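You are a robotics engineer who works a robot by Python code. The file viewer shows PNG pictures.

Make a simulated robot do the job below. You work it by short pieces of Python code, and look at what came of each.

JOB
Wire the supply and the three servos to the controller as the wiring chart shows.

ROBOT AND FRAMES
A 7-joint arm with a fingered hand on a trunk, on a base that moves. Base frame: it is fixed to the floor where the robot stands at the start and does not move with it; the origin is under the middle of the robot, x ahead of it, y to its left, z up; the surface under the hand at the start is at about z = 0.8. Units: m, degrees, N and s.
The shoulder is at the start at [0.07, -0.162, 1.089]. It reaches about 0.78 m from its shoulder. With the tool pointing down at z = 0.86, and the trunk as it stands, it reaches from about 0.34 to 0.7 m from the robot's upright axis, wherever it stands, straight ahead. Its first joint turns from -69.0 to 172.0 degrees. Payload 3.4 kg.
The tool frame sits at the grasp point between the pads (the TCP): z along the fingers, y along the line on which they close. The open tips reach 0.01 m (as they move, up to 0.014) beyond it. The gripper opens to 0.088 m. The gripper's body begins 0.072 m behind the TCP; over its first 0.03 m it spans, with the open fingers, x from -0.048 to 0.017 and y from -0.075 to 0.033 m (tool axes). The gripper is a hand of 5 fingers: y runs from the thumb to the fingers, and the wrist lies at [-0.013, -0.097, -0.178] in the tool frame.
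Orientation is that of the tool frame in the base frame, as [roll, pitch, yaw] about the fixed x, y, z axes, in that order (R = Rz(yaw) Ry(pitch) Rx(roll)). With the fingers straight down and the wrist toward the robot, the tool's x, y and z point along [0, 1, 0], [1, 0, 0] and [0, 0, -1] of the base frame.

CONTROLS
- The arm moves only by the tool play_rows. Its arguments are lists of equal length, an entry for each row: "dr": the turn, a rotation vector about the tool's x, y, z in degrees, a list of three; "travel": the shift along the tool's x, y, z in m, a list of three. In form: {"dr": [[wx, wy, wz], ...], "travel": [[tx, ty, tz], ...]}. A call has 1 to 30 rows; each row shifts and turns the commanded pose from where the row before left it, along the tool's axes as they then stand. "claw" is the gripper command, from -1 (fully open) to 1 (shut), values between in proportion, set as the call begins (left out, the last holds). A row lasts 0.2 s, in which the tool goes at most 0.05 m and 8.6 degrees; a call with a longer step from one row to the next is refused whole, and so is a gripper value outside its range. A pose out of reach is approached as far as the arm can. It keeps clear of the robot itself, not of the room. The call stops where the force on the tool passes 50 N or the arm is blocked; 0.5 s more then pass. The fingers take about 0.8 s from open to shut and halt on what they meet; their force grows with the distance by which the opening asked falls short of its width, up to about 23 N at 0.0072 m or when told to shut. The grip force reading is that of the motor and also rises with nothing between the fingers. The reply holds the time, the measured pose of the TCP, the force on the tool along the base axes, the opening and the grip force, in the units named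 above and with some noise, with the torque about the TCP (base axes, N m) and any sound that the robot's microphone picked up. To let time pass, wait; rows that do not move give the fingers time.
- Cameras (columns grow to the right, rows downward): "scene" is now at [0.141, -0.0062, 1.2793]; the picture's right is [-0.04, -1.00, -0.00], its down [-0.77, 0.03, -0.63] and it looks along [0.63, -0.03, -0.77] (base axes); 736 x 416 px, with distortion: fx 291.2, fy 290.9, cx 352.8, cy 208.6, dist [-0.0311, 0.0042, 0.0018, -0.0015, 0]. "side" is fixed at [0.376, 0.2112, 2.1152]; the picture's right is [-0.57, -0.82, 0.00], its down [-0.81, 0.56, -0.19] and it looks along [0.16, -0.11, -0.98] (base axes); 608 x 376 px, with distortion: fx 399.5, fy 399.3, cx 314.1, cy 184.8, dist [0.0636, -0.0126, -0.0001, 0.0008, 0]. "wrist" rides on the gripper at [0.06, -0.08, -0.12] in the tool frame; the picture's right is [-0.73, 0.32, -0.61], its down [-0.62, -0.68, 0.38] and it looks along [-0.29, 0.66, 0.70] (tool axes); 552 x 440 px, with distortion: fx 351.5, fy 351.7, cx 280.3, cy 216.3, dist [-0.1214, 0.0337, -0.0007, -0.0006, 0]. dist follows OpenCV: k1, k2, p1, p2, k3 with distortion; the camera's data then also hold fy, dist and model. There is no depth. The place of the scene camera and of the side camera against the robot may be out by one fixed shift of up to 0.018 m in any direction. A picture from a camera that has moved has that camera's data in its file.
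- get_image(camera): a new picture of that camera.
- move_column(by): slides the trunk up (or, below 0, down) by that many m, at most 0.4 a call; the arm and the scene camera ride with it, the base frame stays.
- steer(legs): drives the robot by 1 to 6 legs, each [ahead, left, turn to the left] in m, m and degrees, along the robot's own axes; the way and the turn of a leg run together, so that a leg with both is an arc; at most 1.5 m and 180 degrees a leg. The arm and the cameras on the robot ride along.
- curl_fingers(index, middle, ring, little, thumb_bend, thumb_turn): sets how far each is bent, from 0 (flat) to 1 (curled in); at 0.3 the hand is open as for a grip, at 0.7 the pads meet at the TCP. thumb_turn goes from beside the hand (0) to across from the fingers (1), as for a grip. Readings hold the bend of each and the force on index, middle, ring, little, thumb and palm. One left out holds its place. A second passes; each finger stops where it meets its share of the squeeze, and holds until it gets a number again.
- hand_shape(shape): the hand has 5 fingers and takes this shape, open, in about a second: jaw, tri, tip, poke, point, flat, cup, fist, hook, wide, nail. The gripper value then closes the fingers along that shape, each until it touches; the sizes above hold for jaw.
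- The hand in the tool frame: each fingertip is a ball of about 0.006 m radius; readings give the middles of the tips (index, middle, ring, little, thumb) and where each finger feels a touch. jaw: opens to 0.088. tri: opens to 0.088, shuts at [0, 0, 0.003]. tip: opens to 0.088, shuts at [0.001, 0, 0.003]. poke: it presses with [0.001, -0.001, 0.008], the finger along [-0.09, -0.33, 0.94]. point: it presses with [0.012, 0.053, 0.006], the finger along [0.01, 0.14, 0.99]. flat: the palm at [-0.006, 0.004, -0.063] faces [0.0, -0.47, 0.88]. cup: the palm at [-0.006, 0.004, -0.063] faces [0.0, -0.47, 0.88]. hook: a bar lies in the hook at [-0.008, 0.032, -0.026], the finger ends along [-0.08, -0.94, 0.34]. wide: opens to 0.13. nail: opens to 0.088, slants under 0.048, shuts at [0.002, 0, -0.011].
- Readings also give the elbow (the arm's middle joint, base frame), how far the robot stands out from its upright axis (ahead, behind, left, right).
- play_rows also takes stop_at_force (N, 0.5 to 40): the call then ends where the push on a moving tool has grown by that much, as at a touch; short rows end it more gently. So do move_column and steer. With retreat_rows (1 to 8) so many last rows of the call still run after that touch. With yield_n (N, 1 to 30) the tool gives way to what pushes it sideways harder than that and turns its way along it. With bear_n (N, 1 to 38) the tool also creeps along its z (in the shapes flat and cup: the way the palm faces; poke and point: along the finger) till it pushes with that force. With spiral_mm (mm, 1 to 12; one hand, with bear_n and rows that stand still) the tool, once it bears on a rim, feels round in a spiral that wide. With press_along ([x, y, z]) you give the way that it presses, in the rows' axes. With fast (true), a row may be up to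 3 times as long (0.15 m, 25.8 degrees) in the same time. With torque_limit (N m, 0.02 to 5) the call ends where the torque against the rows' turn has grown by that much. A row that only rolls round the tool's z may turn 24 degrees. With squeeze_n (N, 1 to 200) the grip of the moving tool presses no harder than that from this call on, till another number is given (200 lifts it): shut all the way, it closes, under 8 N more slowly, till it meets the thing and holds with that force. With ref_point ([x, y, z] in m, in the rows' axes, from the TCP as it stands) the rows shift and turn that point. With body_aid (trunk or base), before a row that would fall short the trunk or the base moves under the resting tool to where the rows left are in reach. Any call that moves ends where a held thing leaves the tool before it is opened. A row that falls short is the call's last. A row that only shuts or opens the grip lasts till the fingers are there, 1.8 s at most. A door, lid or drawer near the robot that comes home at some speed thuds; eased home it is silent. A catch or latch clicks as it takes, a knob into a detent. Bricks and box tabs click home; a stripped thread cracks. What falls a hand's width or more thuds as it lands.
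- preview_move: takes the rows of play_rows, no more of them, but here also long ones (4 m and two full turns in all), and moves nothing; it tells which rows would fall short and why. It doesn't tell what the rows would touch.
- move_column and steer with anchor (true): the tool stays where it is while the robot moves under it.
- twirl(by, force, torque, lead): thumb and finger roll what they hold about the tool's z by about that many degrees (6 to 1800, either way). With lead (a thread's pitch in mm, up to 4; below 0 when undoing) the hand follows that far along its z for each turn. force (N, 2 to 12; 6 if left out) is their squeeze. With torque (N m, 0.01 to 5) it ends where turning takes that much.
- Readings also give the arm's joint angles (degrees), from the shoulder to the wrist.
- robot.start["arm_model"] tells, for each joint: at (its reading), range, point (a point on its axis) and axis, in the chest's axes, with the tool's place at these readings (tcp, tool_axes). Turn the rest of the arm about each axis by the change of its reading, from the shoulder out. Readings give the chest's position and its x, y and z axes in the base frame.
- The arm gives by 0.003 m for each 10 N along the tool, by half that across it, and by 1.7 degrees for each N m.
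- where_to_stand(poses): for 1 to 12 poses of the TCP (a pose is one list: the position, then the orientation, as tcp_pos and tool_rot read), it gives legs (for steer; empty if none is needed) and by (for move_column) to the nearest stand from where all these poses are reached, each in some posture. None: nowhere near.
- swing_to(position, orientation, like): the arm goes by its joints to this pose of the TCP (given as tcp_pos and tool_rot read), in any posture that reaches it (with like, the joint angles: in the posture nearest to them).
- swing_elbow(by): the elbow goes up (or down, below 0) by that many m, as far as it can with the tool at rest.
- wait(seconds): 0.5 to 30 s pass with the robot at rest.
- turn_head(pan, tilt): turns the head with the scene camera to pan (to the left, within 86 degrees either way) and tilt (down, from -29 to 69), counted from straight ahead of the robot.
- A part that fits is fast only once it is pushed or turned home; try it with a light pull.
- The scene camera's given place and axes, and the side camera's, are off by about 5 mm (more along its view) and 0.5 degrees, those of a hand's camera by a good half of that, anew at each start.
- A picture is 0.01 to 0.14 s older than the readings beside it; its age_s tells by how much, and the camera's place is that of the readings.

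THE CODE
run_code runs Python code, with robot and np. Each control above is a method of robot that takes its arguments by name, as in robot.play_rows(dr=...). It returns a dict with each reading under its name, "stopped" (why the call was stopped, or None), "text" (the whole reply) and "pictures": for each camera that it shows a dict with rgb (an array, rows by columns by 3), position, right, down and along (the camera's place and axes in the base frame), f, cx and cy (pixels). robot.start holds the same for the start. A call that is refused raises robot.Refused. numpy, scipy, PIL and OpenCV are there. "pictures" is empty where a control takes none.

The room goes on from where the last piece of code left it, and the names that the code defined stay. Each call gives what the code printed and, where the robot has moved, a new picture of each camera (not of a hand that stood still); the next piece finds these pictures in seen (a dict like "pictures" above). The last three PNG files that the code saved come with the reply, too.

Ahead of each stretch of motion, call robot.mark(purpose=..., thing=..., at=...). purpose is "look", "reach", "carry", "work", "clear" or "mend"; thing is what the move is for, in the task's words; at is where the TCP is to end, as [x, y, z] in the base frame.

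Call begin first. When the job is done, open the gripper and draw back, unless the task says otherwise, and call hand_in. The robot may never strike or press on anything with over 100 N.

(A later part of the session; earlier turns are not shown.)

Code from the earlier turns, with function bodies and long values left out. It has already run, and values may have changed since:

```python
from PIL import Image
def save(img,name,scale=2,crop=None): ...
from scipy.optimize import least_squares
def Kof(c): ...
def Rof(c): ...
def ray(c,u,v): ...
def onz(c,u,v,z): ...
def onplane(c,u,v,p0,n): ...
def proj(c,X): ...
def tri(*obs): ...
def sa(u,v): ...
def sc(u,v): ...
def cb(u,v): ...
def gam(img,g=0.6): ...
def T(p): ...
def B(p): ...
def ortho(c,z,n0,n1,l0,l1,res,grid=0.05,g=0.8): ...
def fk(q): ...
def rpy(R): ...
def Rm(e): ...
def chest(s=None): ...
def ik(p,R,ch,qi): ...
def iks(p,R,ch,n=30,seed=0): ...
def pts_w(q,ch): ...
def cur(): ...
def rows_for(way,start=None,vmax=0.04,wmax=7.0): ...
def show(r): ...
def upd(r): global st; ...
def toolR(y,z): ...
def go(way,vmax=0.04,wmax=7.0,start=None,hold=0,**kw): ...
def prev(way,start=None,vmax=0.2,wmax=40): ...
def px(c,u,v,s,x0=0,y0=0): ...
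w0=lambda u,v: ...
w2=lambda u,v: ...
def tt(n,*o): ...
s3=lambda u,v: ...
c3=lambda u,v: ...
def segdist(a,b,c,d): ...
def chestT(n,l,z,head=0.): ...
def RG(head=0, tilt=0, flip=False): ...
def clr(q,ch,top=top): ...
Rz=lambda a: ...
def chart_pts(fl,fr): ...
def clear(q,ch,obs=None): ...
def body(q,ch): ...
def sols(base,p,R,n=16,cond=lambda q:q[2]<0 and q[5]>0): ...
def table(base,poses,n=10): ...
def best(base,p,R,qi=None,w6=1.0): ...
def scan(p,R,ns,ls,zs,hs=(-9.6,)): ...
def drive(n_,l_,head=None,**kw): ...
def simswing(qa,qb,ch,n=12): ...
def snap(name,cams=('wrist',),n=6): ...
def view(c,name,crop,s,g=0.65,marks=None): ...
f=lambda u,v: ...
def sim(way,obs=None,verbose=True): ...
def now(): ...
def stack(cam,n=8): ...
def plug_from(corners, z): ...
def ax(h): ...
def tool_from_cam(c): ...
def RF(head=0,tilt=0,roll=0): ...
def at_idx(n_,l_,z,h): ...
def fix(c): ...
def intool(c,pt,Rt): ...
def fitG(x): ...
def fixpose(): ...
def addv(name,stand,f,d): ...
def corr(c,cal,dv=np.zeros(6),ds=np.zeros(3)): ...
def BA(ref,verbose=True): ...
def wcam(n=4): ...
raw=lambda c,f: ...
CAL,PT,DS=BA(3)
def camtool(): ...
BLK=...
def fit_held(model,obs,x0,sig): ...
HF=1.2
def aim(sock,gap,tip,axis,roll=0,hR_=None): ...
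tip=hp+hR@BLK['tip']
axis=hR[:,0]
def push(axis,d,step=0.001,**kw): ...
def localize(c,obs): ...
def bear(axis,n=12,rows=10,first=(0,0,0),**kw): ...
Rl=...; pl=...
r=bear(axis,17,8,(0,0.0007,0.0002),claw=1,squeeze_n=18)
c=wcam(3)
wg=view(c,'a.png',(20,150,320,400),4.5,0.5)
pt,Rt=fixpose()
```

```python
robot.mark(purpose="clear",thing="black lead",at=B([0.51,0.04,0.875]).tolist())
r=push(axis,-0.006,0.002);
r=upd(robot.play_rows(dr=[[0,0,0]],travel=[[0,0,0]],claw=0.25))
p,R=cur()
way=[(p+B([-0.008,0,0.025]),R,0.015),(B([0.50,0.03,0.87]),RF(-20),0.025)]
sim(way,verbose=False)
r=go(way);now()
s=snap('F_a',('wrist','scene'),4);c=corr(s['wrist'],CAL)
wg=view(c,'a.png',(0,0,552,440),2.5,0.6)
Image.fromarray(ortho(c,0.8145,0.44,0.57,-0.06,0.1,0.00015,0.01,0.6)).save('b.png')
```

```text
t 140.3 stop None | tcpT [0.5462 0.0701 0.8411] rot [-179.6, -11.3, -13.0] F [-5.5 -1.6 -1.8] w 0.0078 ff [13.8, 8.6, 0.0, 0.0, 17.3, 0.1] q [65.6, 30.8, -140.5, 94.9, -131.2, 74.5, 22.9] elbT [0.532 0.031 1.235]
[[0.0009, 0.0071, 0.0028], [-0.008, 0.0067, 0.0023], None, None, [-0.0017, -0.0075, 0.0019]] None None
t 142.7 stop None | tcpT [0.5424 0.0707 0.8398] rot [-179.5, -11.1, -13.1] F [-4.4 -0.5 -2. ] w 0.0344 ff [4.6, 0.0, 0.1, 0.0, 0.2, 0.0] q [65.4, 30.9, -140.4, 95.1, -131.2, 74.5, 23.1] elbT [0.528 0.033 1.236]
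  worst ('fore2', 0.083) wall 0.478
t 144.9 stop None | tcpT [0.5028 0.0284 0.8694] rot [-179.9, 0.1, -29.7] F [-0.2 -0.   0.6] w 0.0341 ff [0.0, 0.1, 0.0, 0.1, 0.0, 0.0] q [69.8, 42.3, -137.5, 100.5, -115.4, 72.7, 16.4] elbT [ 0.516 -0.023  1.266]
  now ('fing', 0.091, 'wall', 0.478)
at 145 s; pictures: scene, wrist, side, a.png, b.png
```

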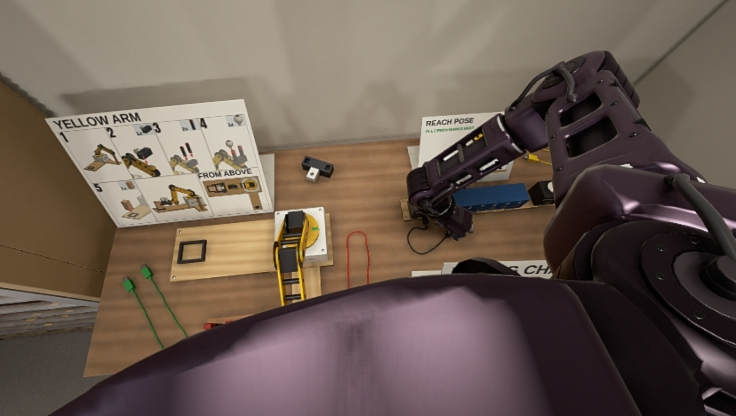

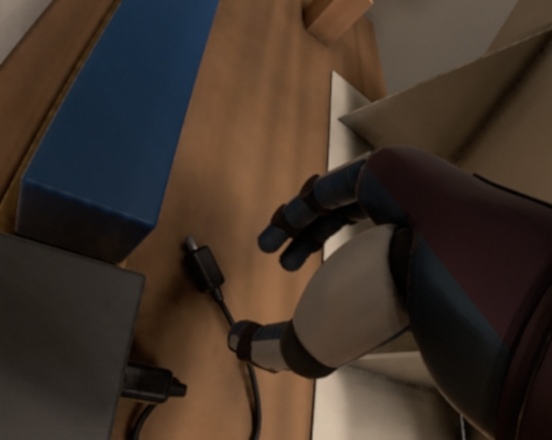

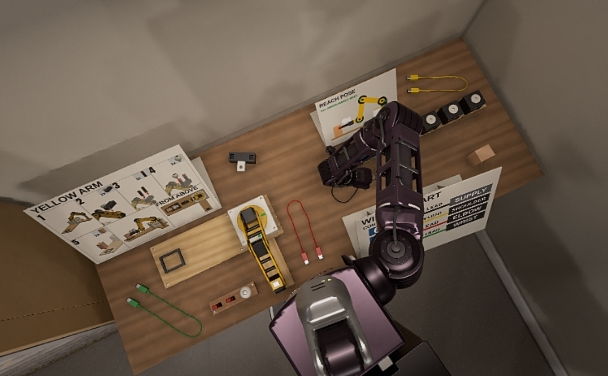

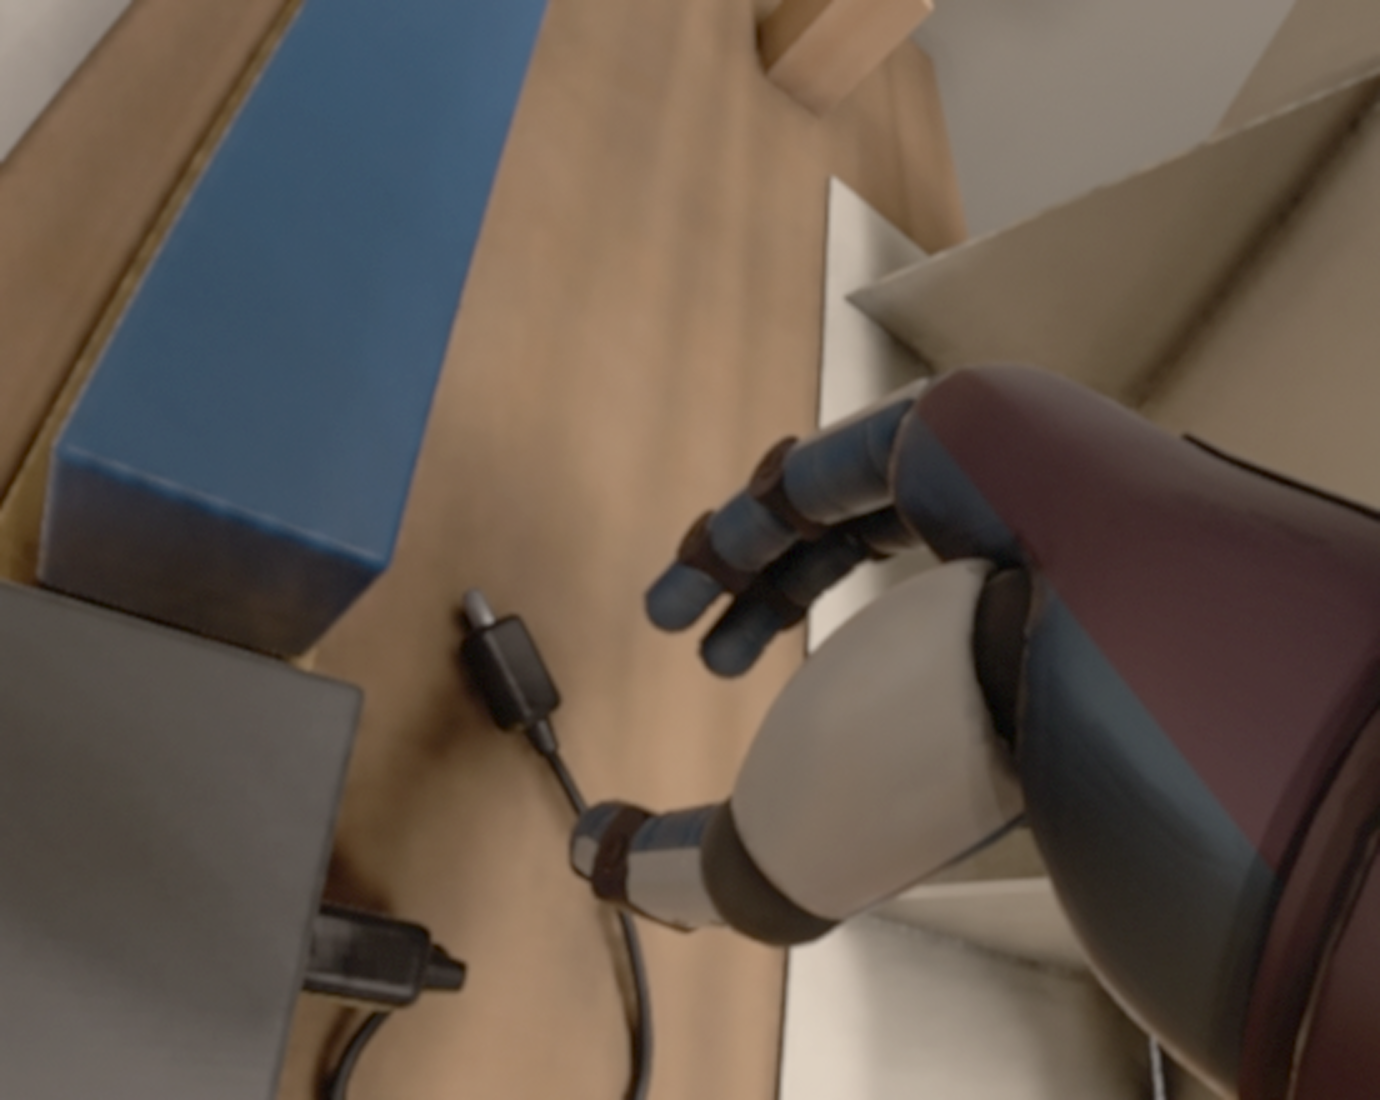

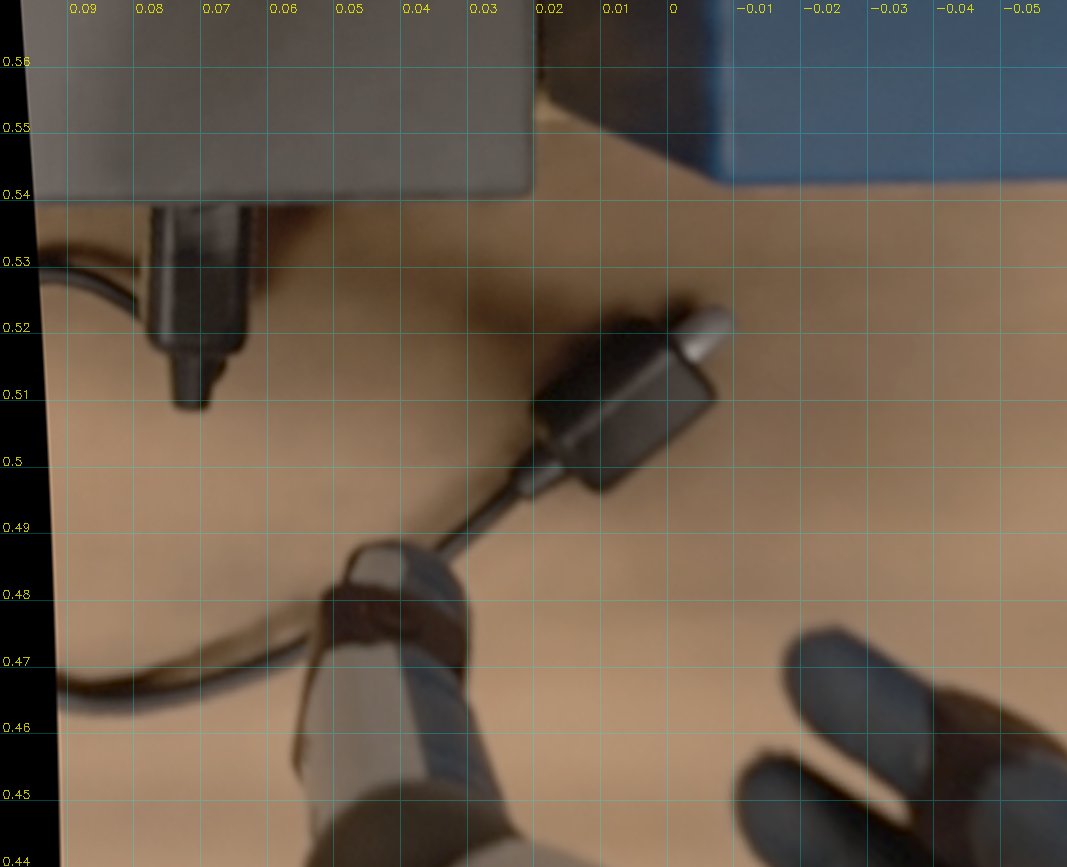

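```python
robot.mark(purpose="reach",thing="black lead",at=B([0.509,0.005,0.811]).tolist())
fa=view(c,'a.png',(170,225,250,305),12,0.55)
way=[(B([0.509,0.005,0.84]),RF(-50),0.02)]
r=go(way,start=fixpose(),hold=1);now()
s=snap('F_b',('wrist',),4);c2=corr(s['wrist'],CAL)
fb=view(c2,'b.png',(180,240,290,340),10,0.55)
```

```text
t 146.6 stop None | tcpT [0.5103 0.0047 0.8401] rot [-179.8, -0.1, -59.6] F [ 0.5  0.7 -0.3] w 0.0341 ff [0.0, 0.1, 0.0, 0.1, 0.0, 0.0] q [62.7, 44.7, -128.4, 82.1, -95.9, 67.3, 15.7] elbT [ 0.498 -0.034  1.244]
  now ('fing', 0.084, 'wall', 0.467)
at 147 s; pictures: scene, wrist, side, a.png, b.png
```

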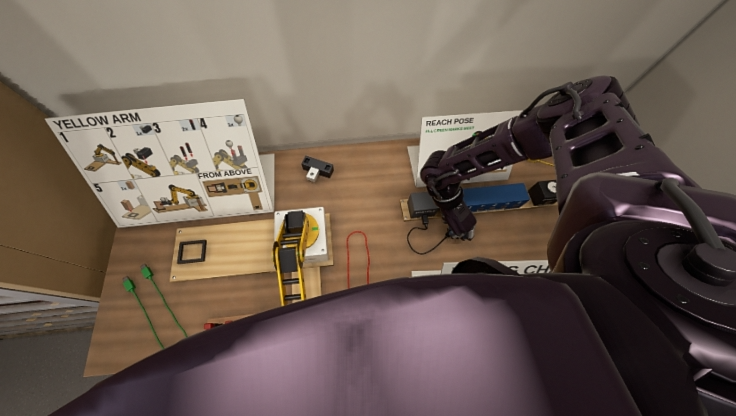

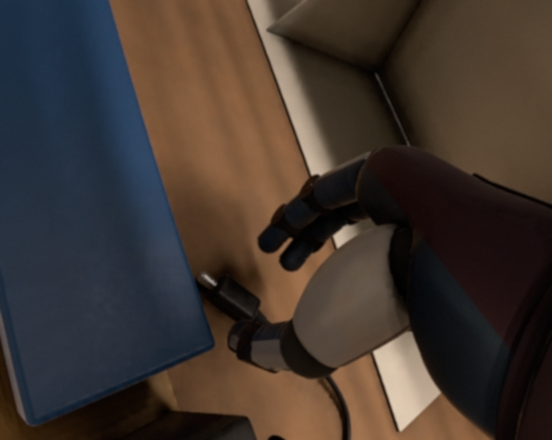

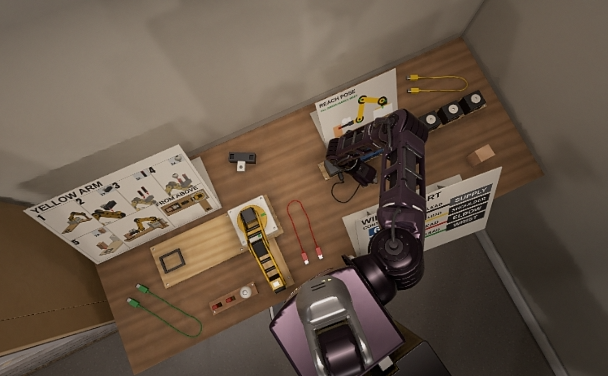

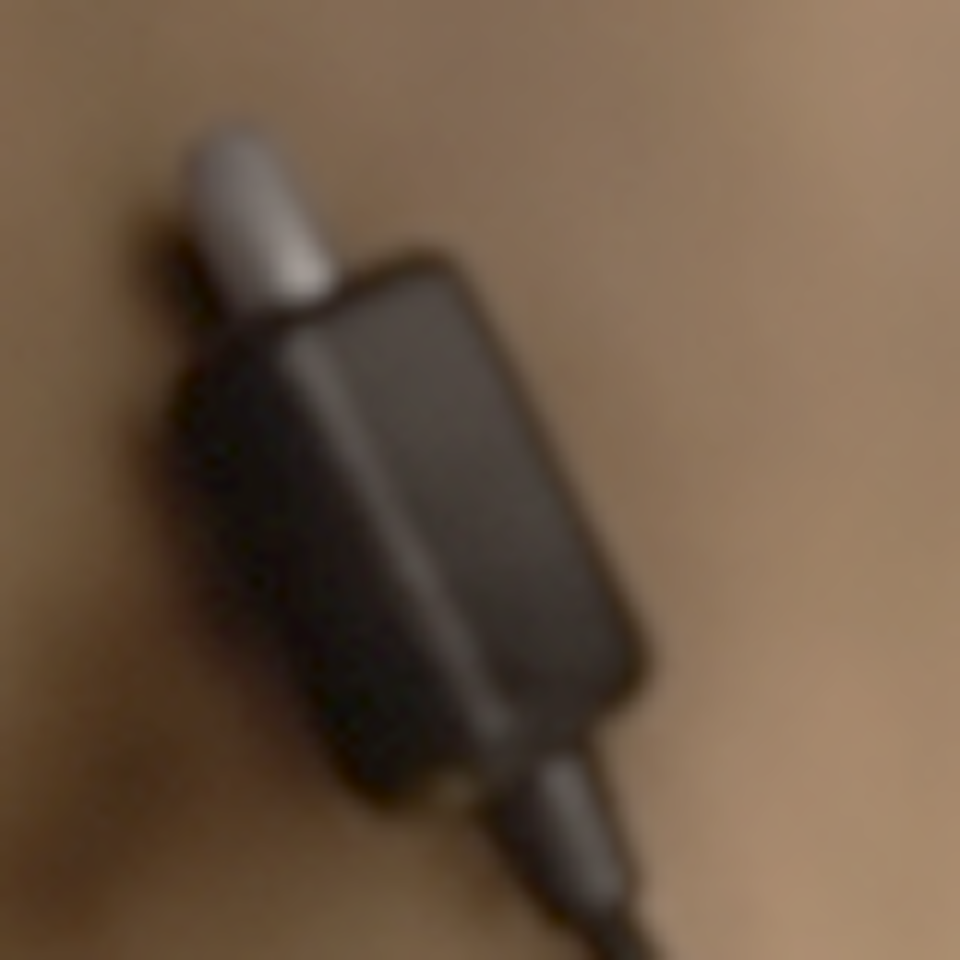

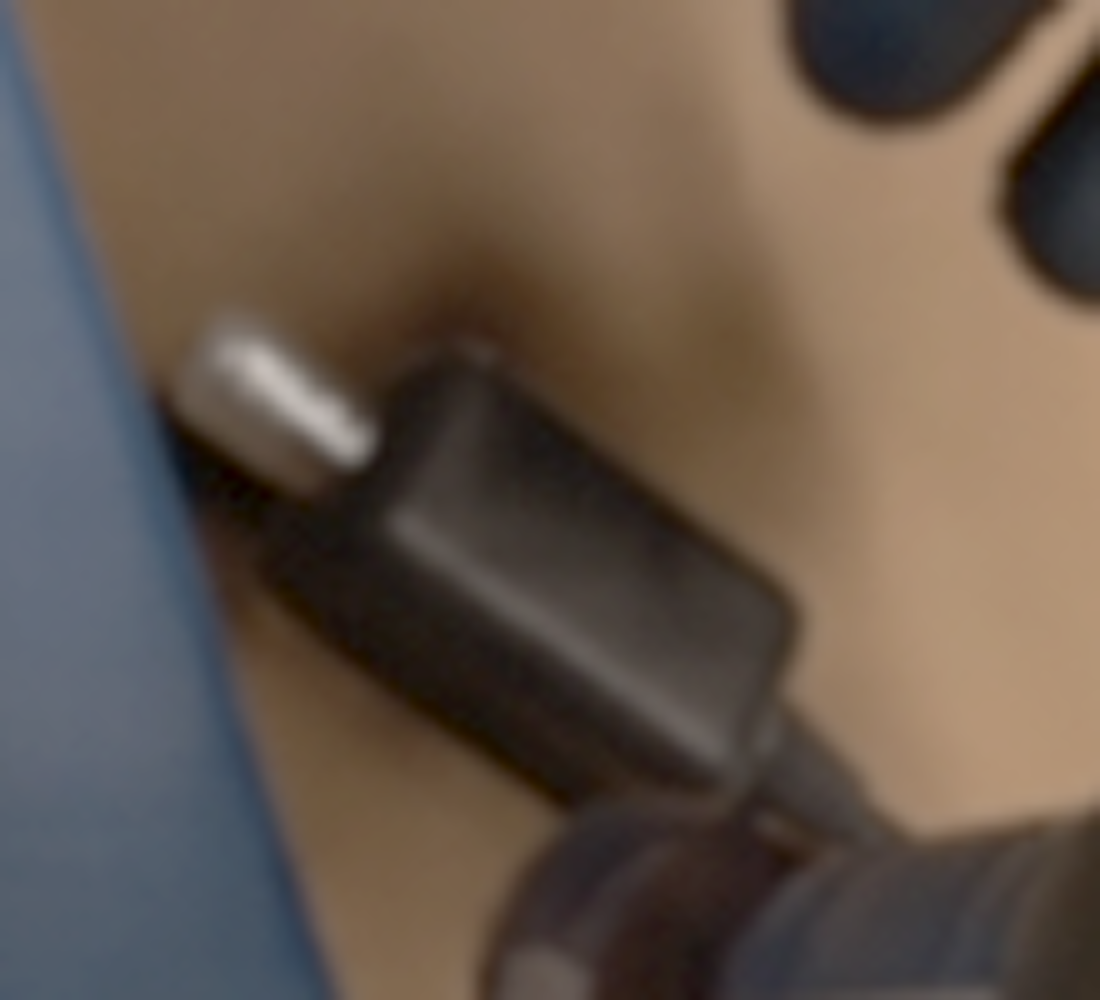

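```python
BLK.update(RLB=(-0.0115,-0.0056,0.0056),rel=(-0.0195,0,0))
ZT=0.8015
def fit_lying(model,views,x0,half,sig=(.02,.02,.0012,4,4,30)):
    # x: n,l,z,roll,tilt,heading
    sig=np.array(sig);x0=np.array([x0[0],x0[1],ZT+half,0,0,x0[2]],float)
    def f(x):
        p,R=B(x[:3]),RF(x[5],x[4],x[3]);return np.concatenate([(proj(c,np.array([model[k] for k in o])@R.T+p)-np.array(list(o.values()))).ravel()/1.5 for c,o in views]+[(x-x0)/sig])
    r=least_squares(f,x0,x_scale=sig);print('lying',r.x.round(4),'res',(r.fun*1.5).round(1)[:-6]);return r.x
def ob(f,**k): return (f(0,0)[0],{a:f(*b)[1:] for a,b in k.items()})
xF=fit_lying(BLK,[ob(fa,tip=(225,140),FLT=(283,335),FRT=(445,255),RRT=(650,670),RLT=(500,760),RLB=(375,805),FLB=(178,385)),ob(fb,tip=(205,355),FLT=(385,515),FRT=(478,345),RRT=(800,610),RLT=(735,790),FLB=(262,555))],(0.509,0.004,-50),0.00625)
R=RF(xF[5]);g=B([xF[0],xF[1],0])-R@[0.0003,-0.001,0];g[2]=0.8108
r=go([(g+[0,0,0.008],R,0.008),(g,R,0.003)],start=fixpose(),claw=0.36,stop_at_force=3.5,hold=1)
c=wcam(3);wg=view(c,'a.png',(180,190,340,350),7,0.5);pt,Rt=fixpose();print(Rt.T@(B(xF[:3])-pt))
```

```text
lying [  0.5069   0.0045   0.8083   1.0427   2.5734 -49.5854] res [ 0.   0.4 -1.  -0.4  0.7 -0.3  0.8  0.3 -1.3  0.8 -0.3  0.8 -0.9  0.7  1.3 -1.5 -0.6  0.6 -0.4 -0.7  0.6 -1.4 -0.6 -1.   0.2  1.4]
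t 148.6 stop None | tcpT [0.5079 0.0025 0.8101] rot [-179.8, 0.0, -59.0] F [-0.2 -0.2  0.5] w 0.0263 ff [0.1, 0.0, 0.1, 0.1, 0.0, 0.0] q [57.1, 41.9, -125.9, 75.0, -96.4, 65.5, 12.9] elbT [ 0.491 -0.02   1.219]
[-0.0012 -0.0004  0.0022]
at 149 s; pictures: scene, wrist, side, a.png
```

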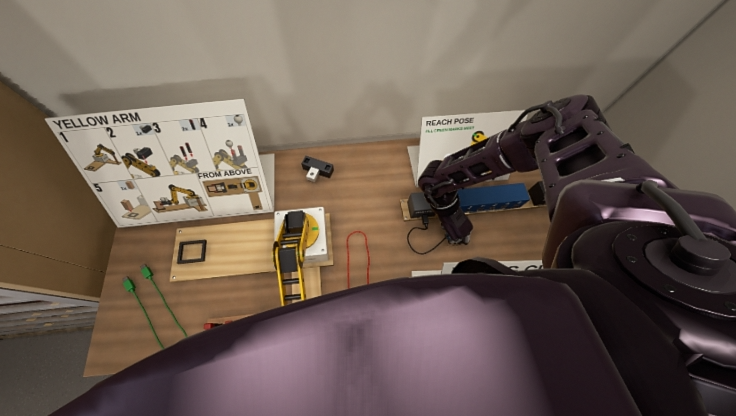

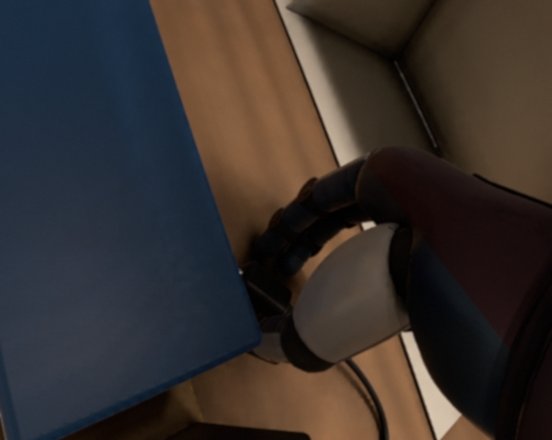

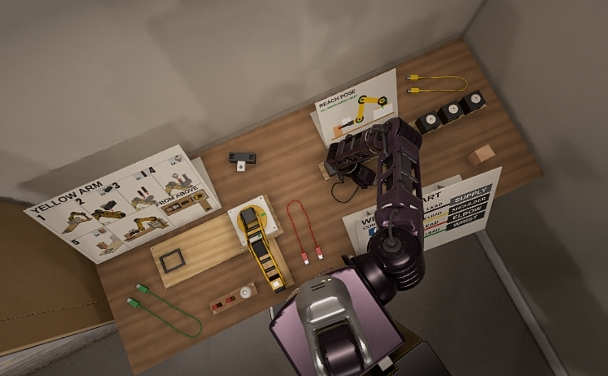

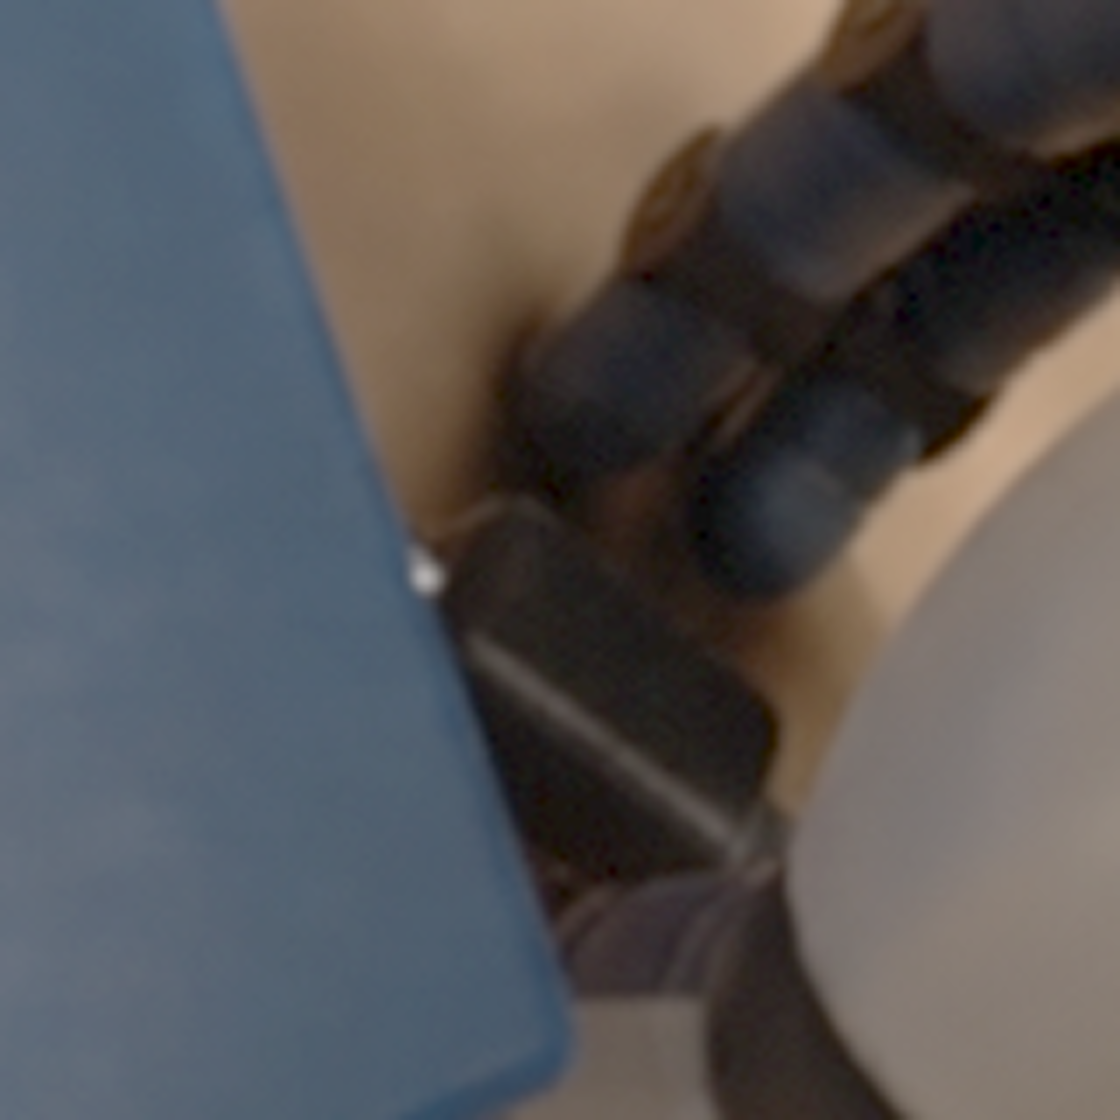

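```python
r=upd(robot.play_rows(dr=[[0,0,0]],travel=[[0,0,0]],claw=1,squeeze_n=14));T0=[r.get('touch')];print(r.get('touch'))
robot.mark(purpose="carry",thing="black lead",at=(PT['v6']-B([0.012,0,0])).tolist())
p,R=fixpose()
pa,Ra=aim(PT['v6'],0.016,np.array([0.0205,-0.001,0.003]),np.array([1,0,0.01]))
way=[(p+[0,0,0.018],RF(-42),0.009),(pa,Ra,0.012)]
sim(way,verbose=False)
r=go(way,start=(p,R),hold=1);now();print(r.get('touch'),r['fingertips'])
s=snap('v6_a',('wrist',),5);c=corr(s['wrist'],CAL)
wg=view(c,'a.png',(150,190,320,360),7.5,0.5,proj(c,[PT[k] for k in PT if k[0]!='g']))
wf=view(c,'b.png',(0,0,552,440),2.5,0.6,proj(c,[PT[k] for k in PT if k[0]!='g']))
```

```text
t 150.1 stop None | tcpT [0.506  0.0027 0.8114] rot [-179.8, 0.0, -59.0] F [-0.4 -0.2  0.6] w 0.008 ff [7.6, 6.4, 0.0, 0.0, 14.0, 0.0] q [57.0, 42.0, -126.0, 74.9, -96.5, 65.4, 12.8] elbT [ 0.495 -0.02   1.221]
[[0.0077, 0.006, 0.0039], [-0.0074, 0.0064, 0.0025], None, None, [0.0, -0.0079, 0.0019]]
  worst ('fing', 0.081) wall 0.47
t 152.6 stop None | tcpT [ 0.5183 -0.0049  0.8375] rot [179.6, 0.2, -8.5] F [-0.3  0.6 -1.1] w 0.007 ff [8.0, 6.0, 0.0, 0.0, 13.9, 0.1] q [63.9, 44.1, -138.1, 95.6, -133.1, 70.3, 3.4] elbT [ 0.501 -0.033  1.246]
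  now ('fore2', 0.093, 'wall', 0.468)
[[0.0082, 0.0056, 0.0042], [-0.0072, 0.006, 0.003], None, None, [0.0013, -0.0073, 0.0018]] [[0.0081, 0.0083, 0.0039], [-0.0068, 0.0104, 0.0032], [-0.0221, -0.0035, -0.0551], [-0.0304, -0.0039, -0.0591], [0.0014, -0.0123, 0.0019]]
at 153 s; pictures: scene, wrist, side, a.png, b.png
```

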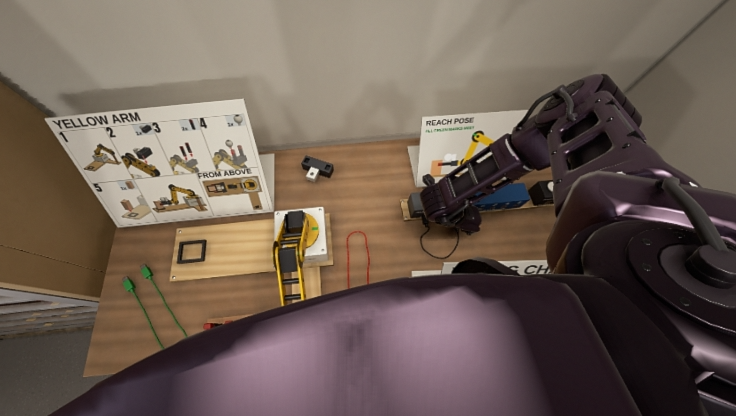

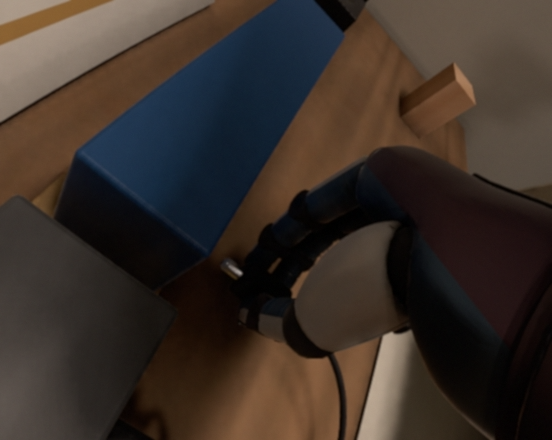

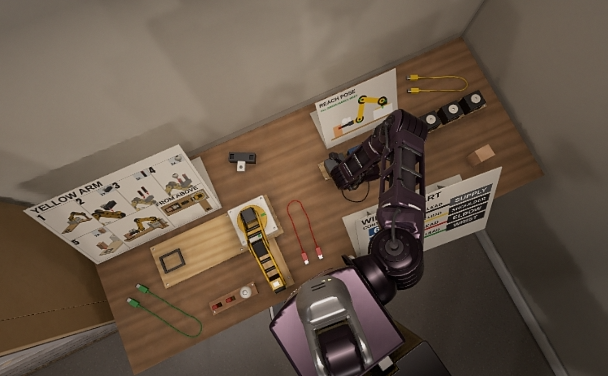

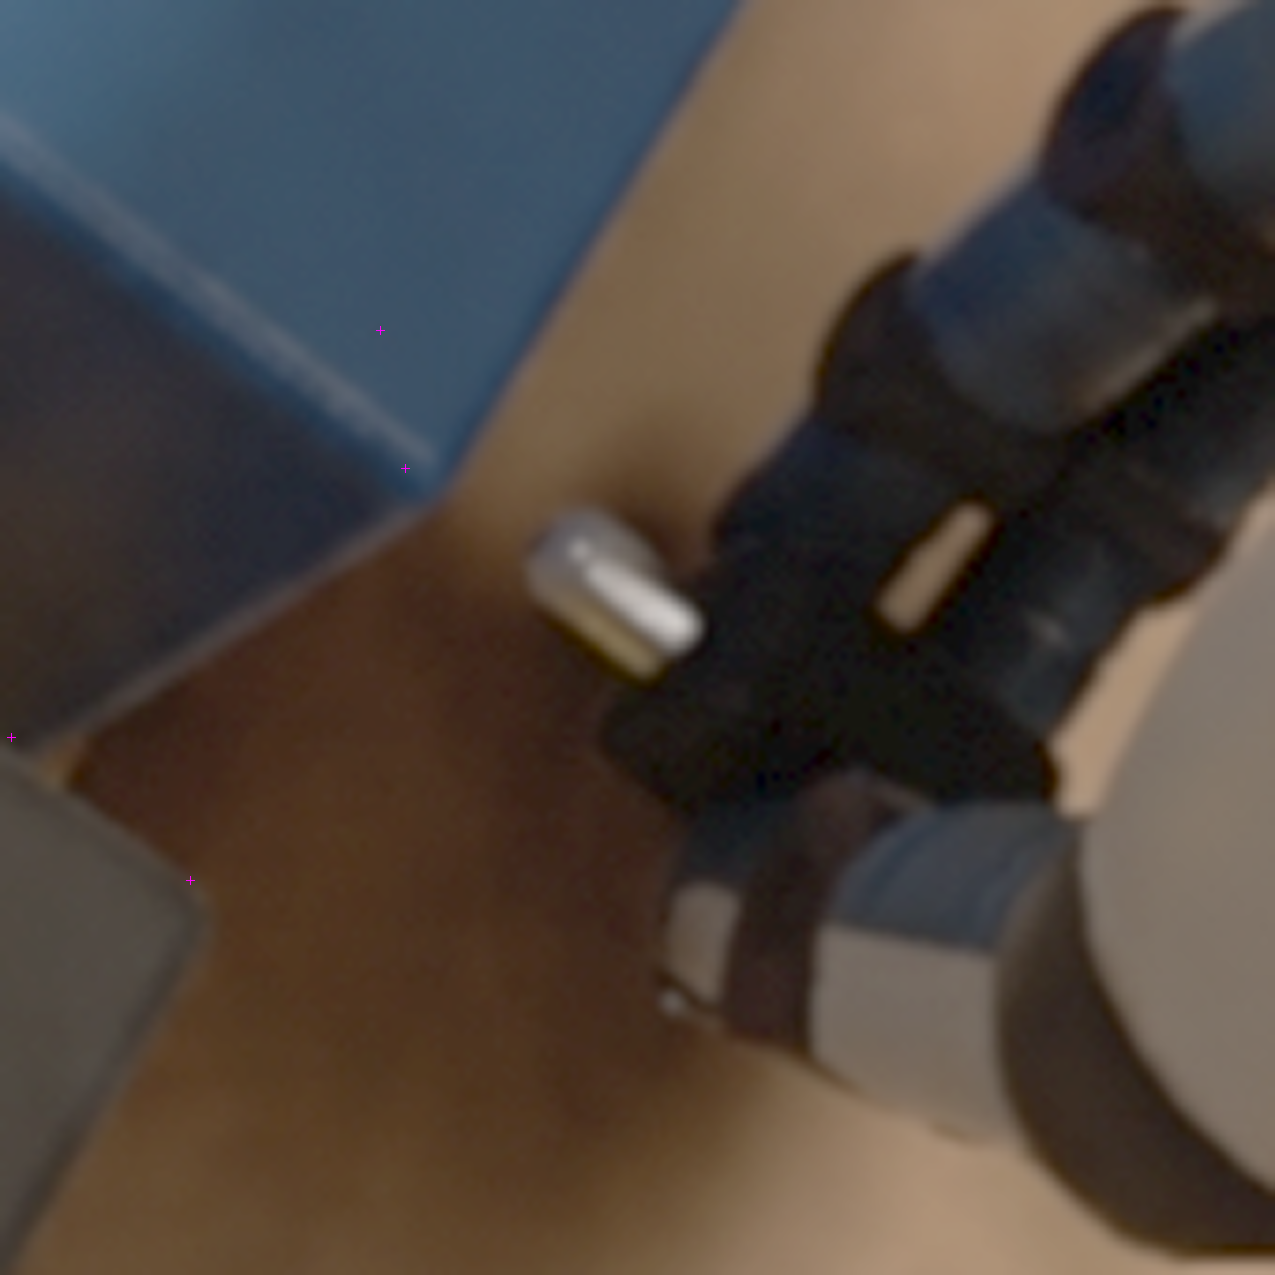

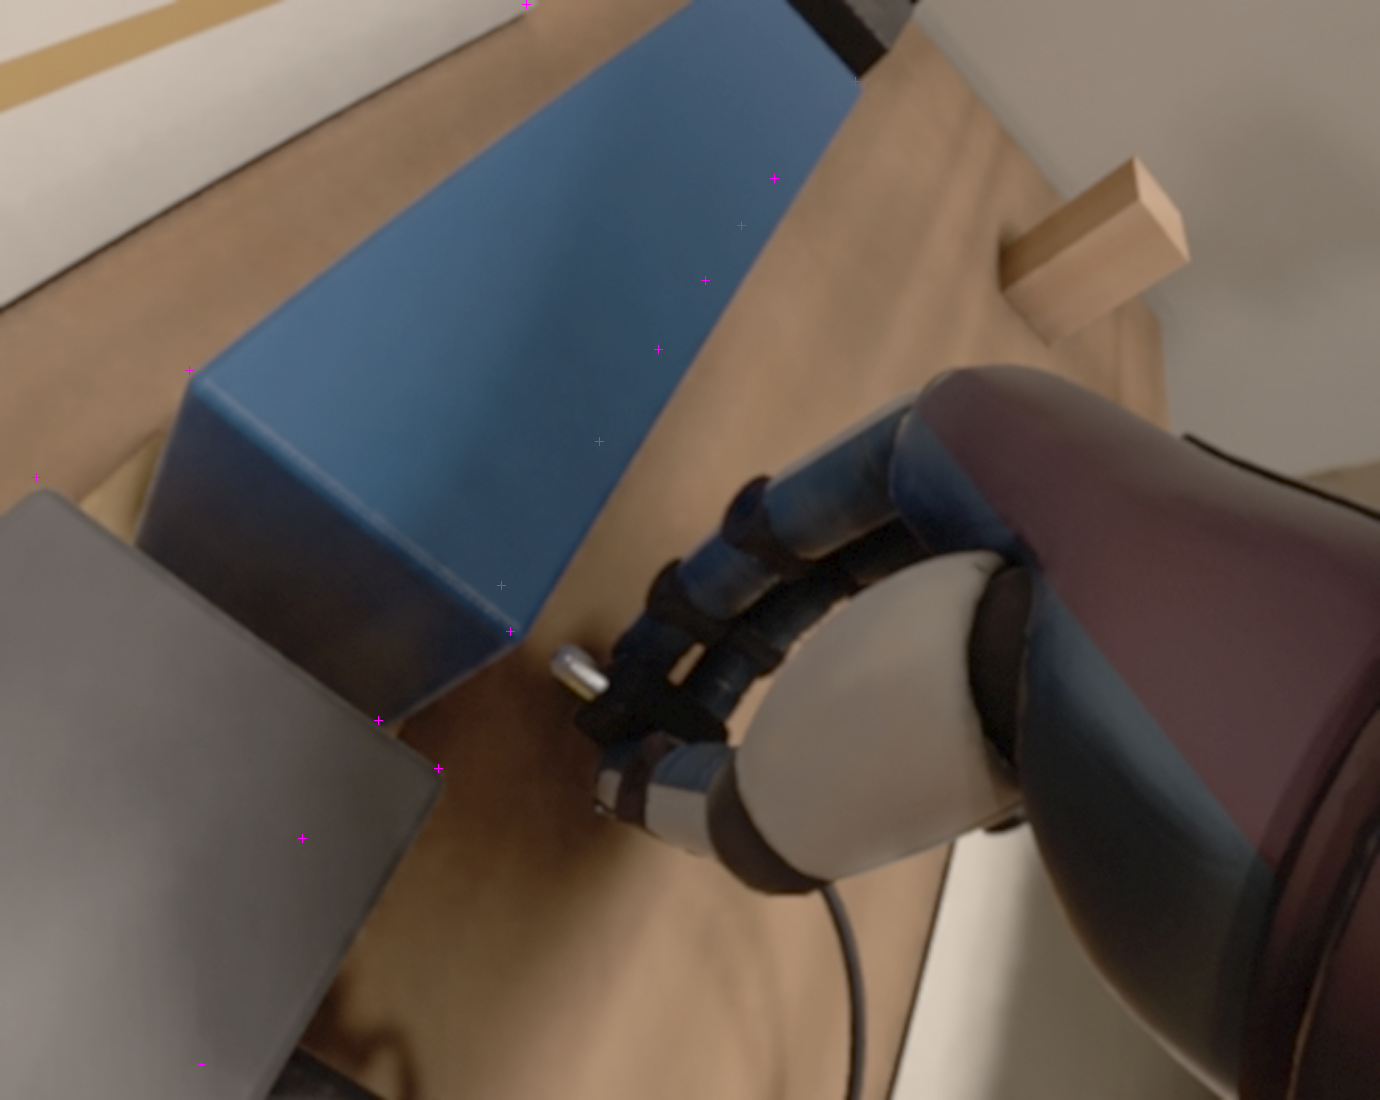

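```python
feat=dict(cFL=(518,638),cBL=(195,378),sFR=(444,780),sBR=(42,488),cFR=(862,88),cFLb=(388,727))
addv('v6_a',3,raw(s['wrist'],wf),feat)
pl,Rl=localize(c,{k:wf(*v)[1:] for k,v in feat.items()})
hp,hR=fit_held(BLK,{k:wg(*v)[1:] for k,v in dict(tip=(552,537),RRT=(1055,772),FLB=(603,735)).items()},np.array([0,-0.0008,0.003,0,1,-1.5]),np.array([.002,.0004,.001,3,2,2]))
tip=hp+hR@BLK['tip'];axis=hR[:,0];print('tip-socket',T(pl+Rl@tip-PT['v6']))
pa,Ra=aim(PT['v6'],0.003,tip,axis)
robot.mark(purpose="work",thing="black lead into 6 V",at=(pa+B([0.012,0,0])).tolist())
r=go([(pa,Ra,0.005),(pa+B(ax(HF))*0.011,Ra,0.0012)],start=(pl,Rl),stop_at_force=6);print(r.get('touch'))
pt,Rt=fixpose();print('tip-socket',T(pt+Rt@tip-PT['v6']))
c=wcam(3);wf=view(c,'b.png',(0,0,552,440),2.5,0.6,proj(c,[PT[k] for k in PT if k[0]!='g']))
```

```text
loc [ 0.6 -0.8 -0.4] [ 0.02 -0.19  0.25] rms 0.93
held [ 0.0004 -0.0008  0.0032 -0.6421  1.7256  0.1079] res [ 0.7  0.1  0.7 -0.6 -1.3  0.5  0.2  0.1  0.2 -0.2  0.4  0.8]
  tip [ 0.0216 -0.0007  0.0026] axis [ 0.9995  0.0019 -0.0301]
tip-socket [-0.0134  0.0022 -0.0011]
t 155.6 stop None | tcpT [ 0.537  -0.0085  0.8386] rot [-179.9, 1.8, -8.6] F [-6.5 -1.1 -0.5] w 0.0067 ff [7.8, 6.7, 0.1, 0.1, 14.3, 0.0] q [62.7, 45.1, -133.4, 91.3, -130.6, 70.1, -4.2] elbT [ 0.496 -0.04   1.246]
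[[0.0089, 0.0049, 0.004], [-0.007, 0.006, 0.002], None, None, [0.0004, -0.0082, 0.0019]]
tip-socket [ 0.0034 -0.0029  0.0009]
at 156 s; pictures: scene, wrist, side, b.png
```

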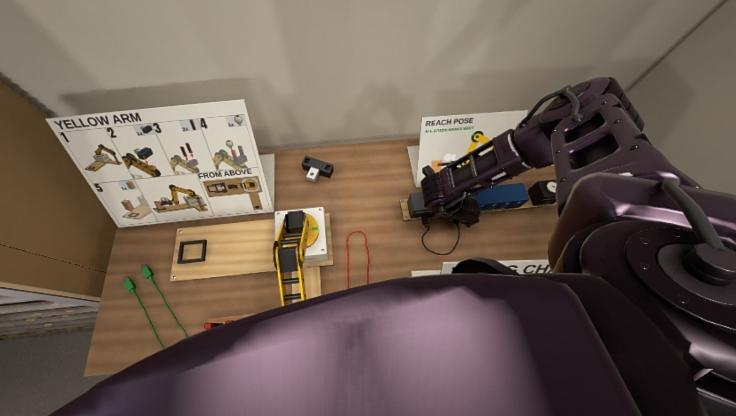

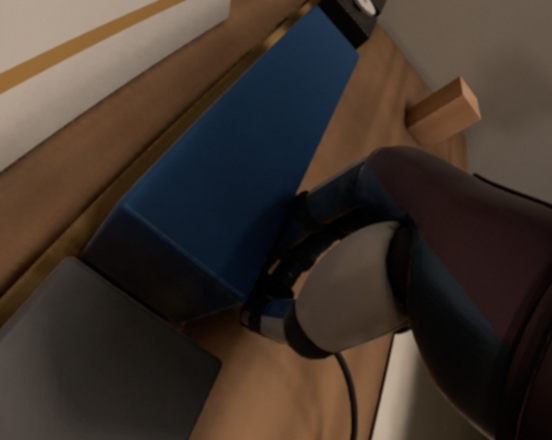

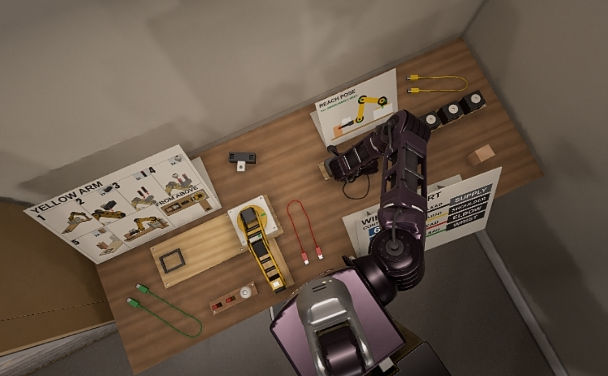

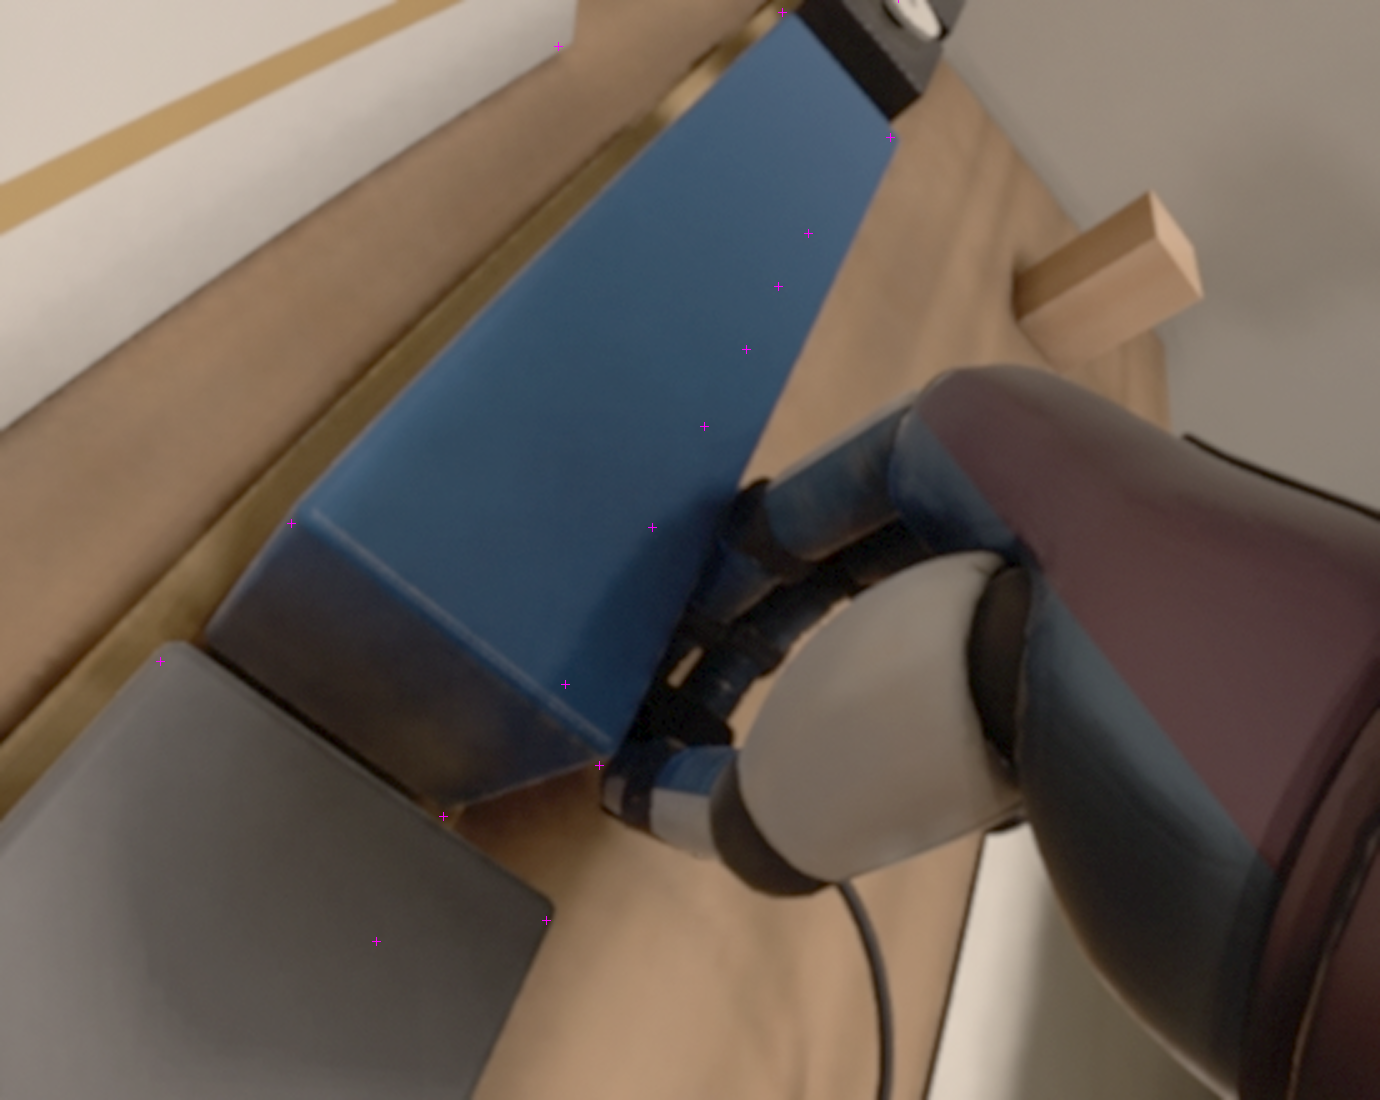

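```python
feat=dict(cFL=(610,755),cBL=(303,512),sFR=(553,908),sBR=(172,643),cFR=(899,142),cBR=(793,14),cFLb=(447,808))
pl,Rl=localize(c,{k:wf(*v)[1:] for k,v in feat.items()});print('tip-socket',T(pl+Rl@tip-PT['v6']))
r=bear(axis,17,10,(0,0.0003,0),claw=1,squeeze_n=18)
c=wcam(3);wf=view(c,'b.png',(0,0,552,440),2.5,0.6)
pt,Rt=fixpose();print('tip-socket',T(pt+Rt@tip-PT['v6']))
```

```text
loc [-0.   1.6 -0.7] [0.07 0.04 0.55] rms 0.95
tip-socket [ 0.0041 -0.002   0.0003]
t 157.8 stop None | tcpT [ 0.538  -0.0094  0.8391] rot [180.0, 1.9, -8.8] F [-16.5   0.4  -0.1] w 0.0057 ff [12.7, 8.5, 0.1, 0.1, 18.7, 0.0] q [62.9, 44.9, -133.2, 90.3, -129.7, 69.8, -5.3] elbT [ 0.499 -0.033  1.248]
[[0.0086, 0.0052, 0.0032], [-0.0066, 0.0068, 0.0029], None, None, [-0.0011, -0.0088, 0.0019]] [-14.58, 2.49, -0.69]
, tilt: [-15.0, 66.0]
tip-socket [ 0.0044 -0.0038  0.0011]
at 158 s; pictures: scene, wrist, side, b.png
```

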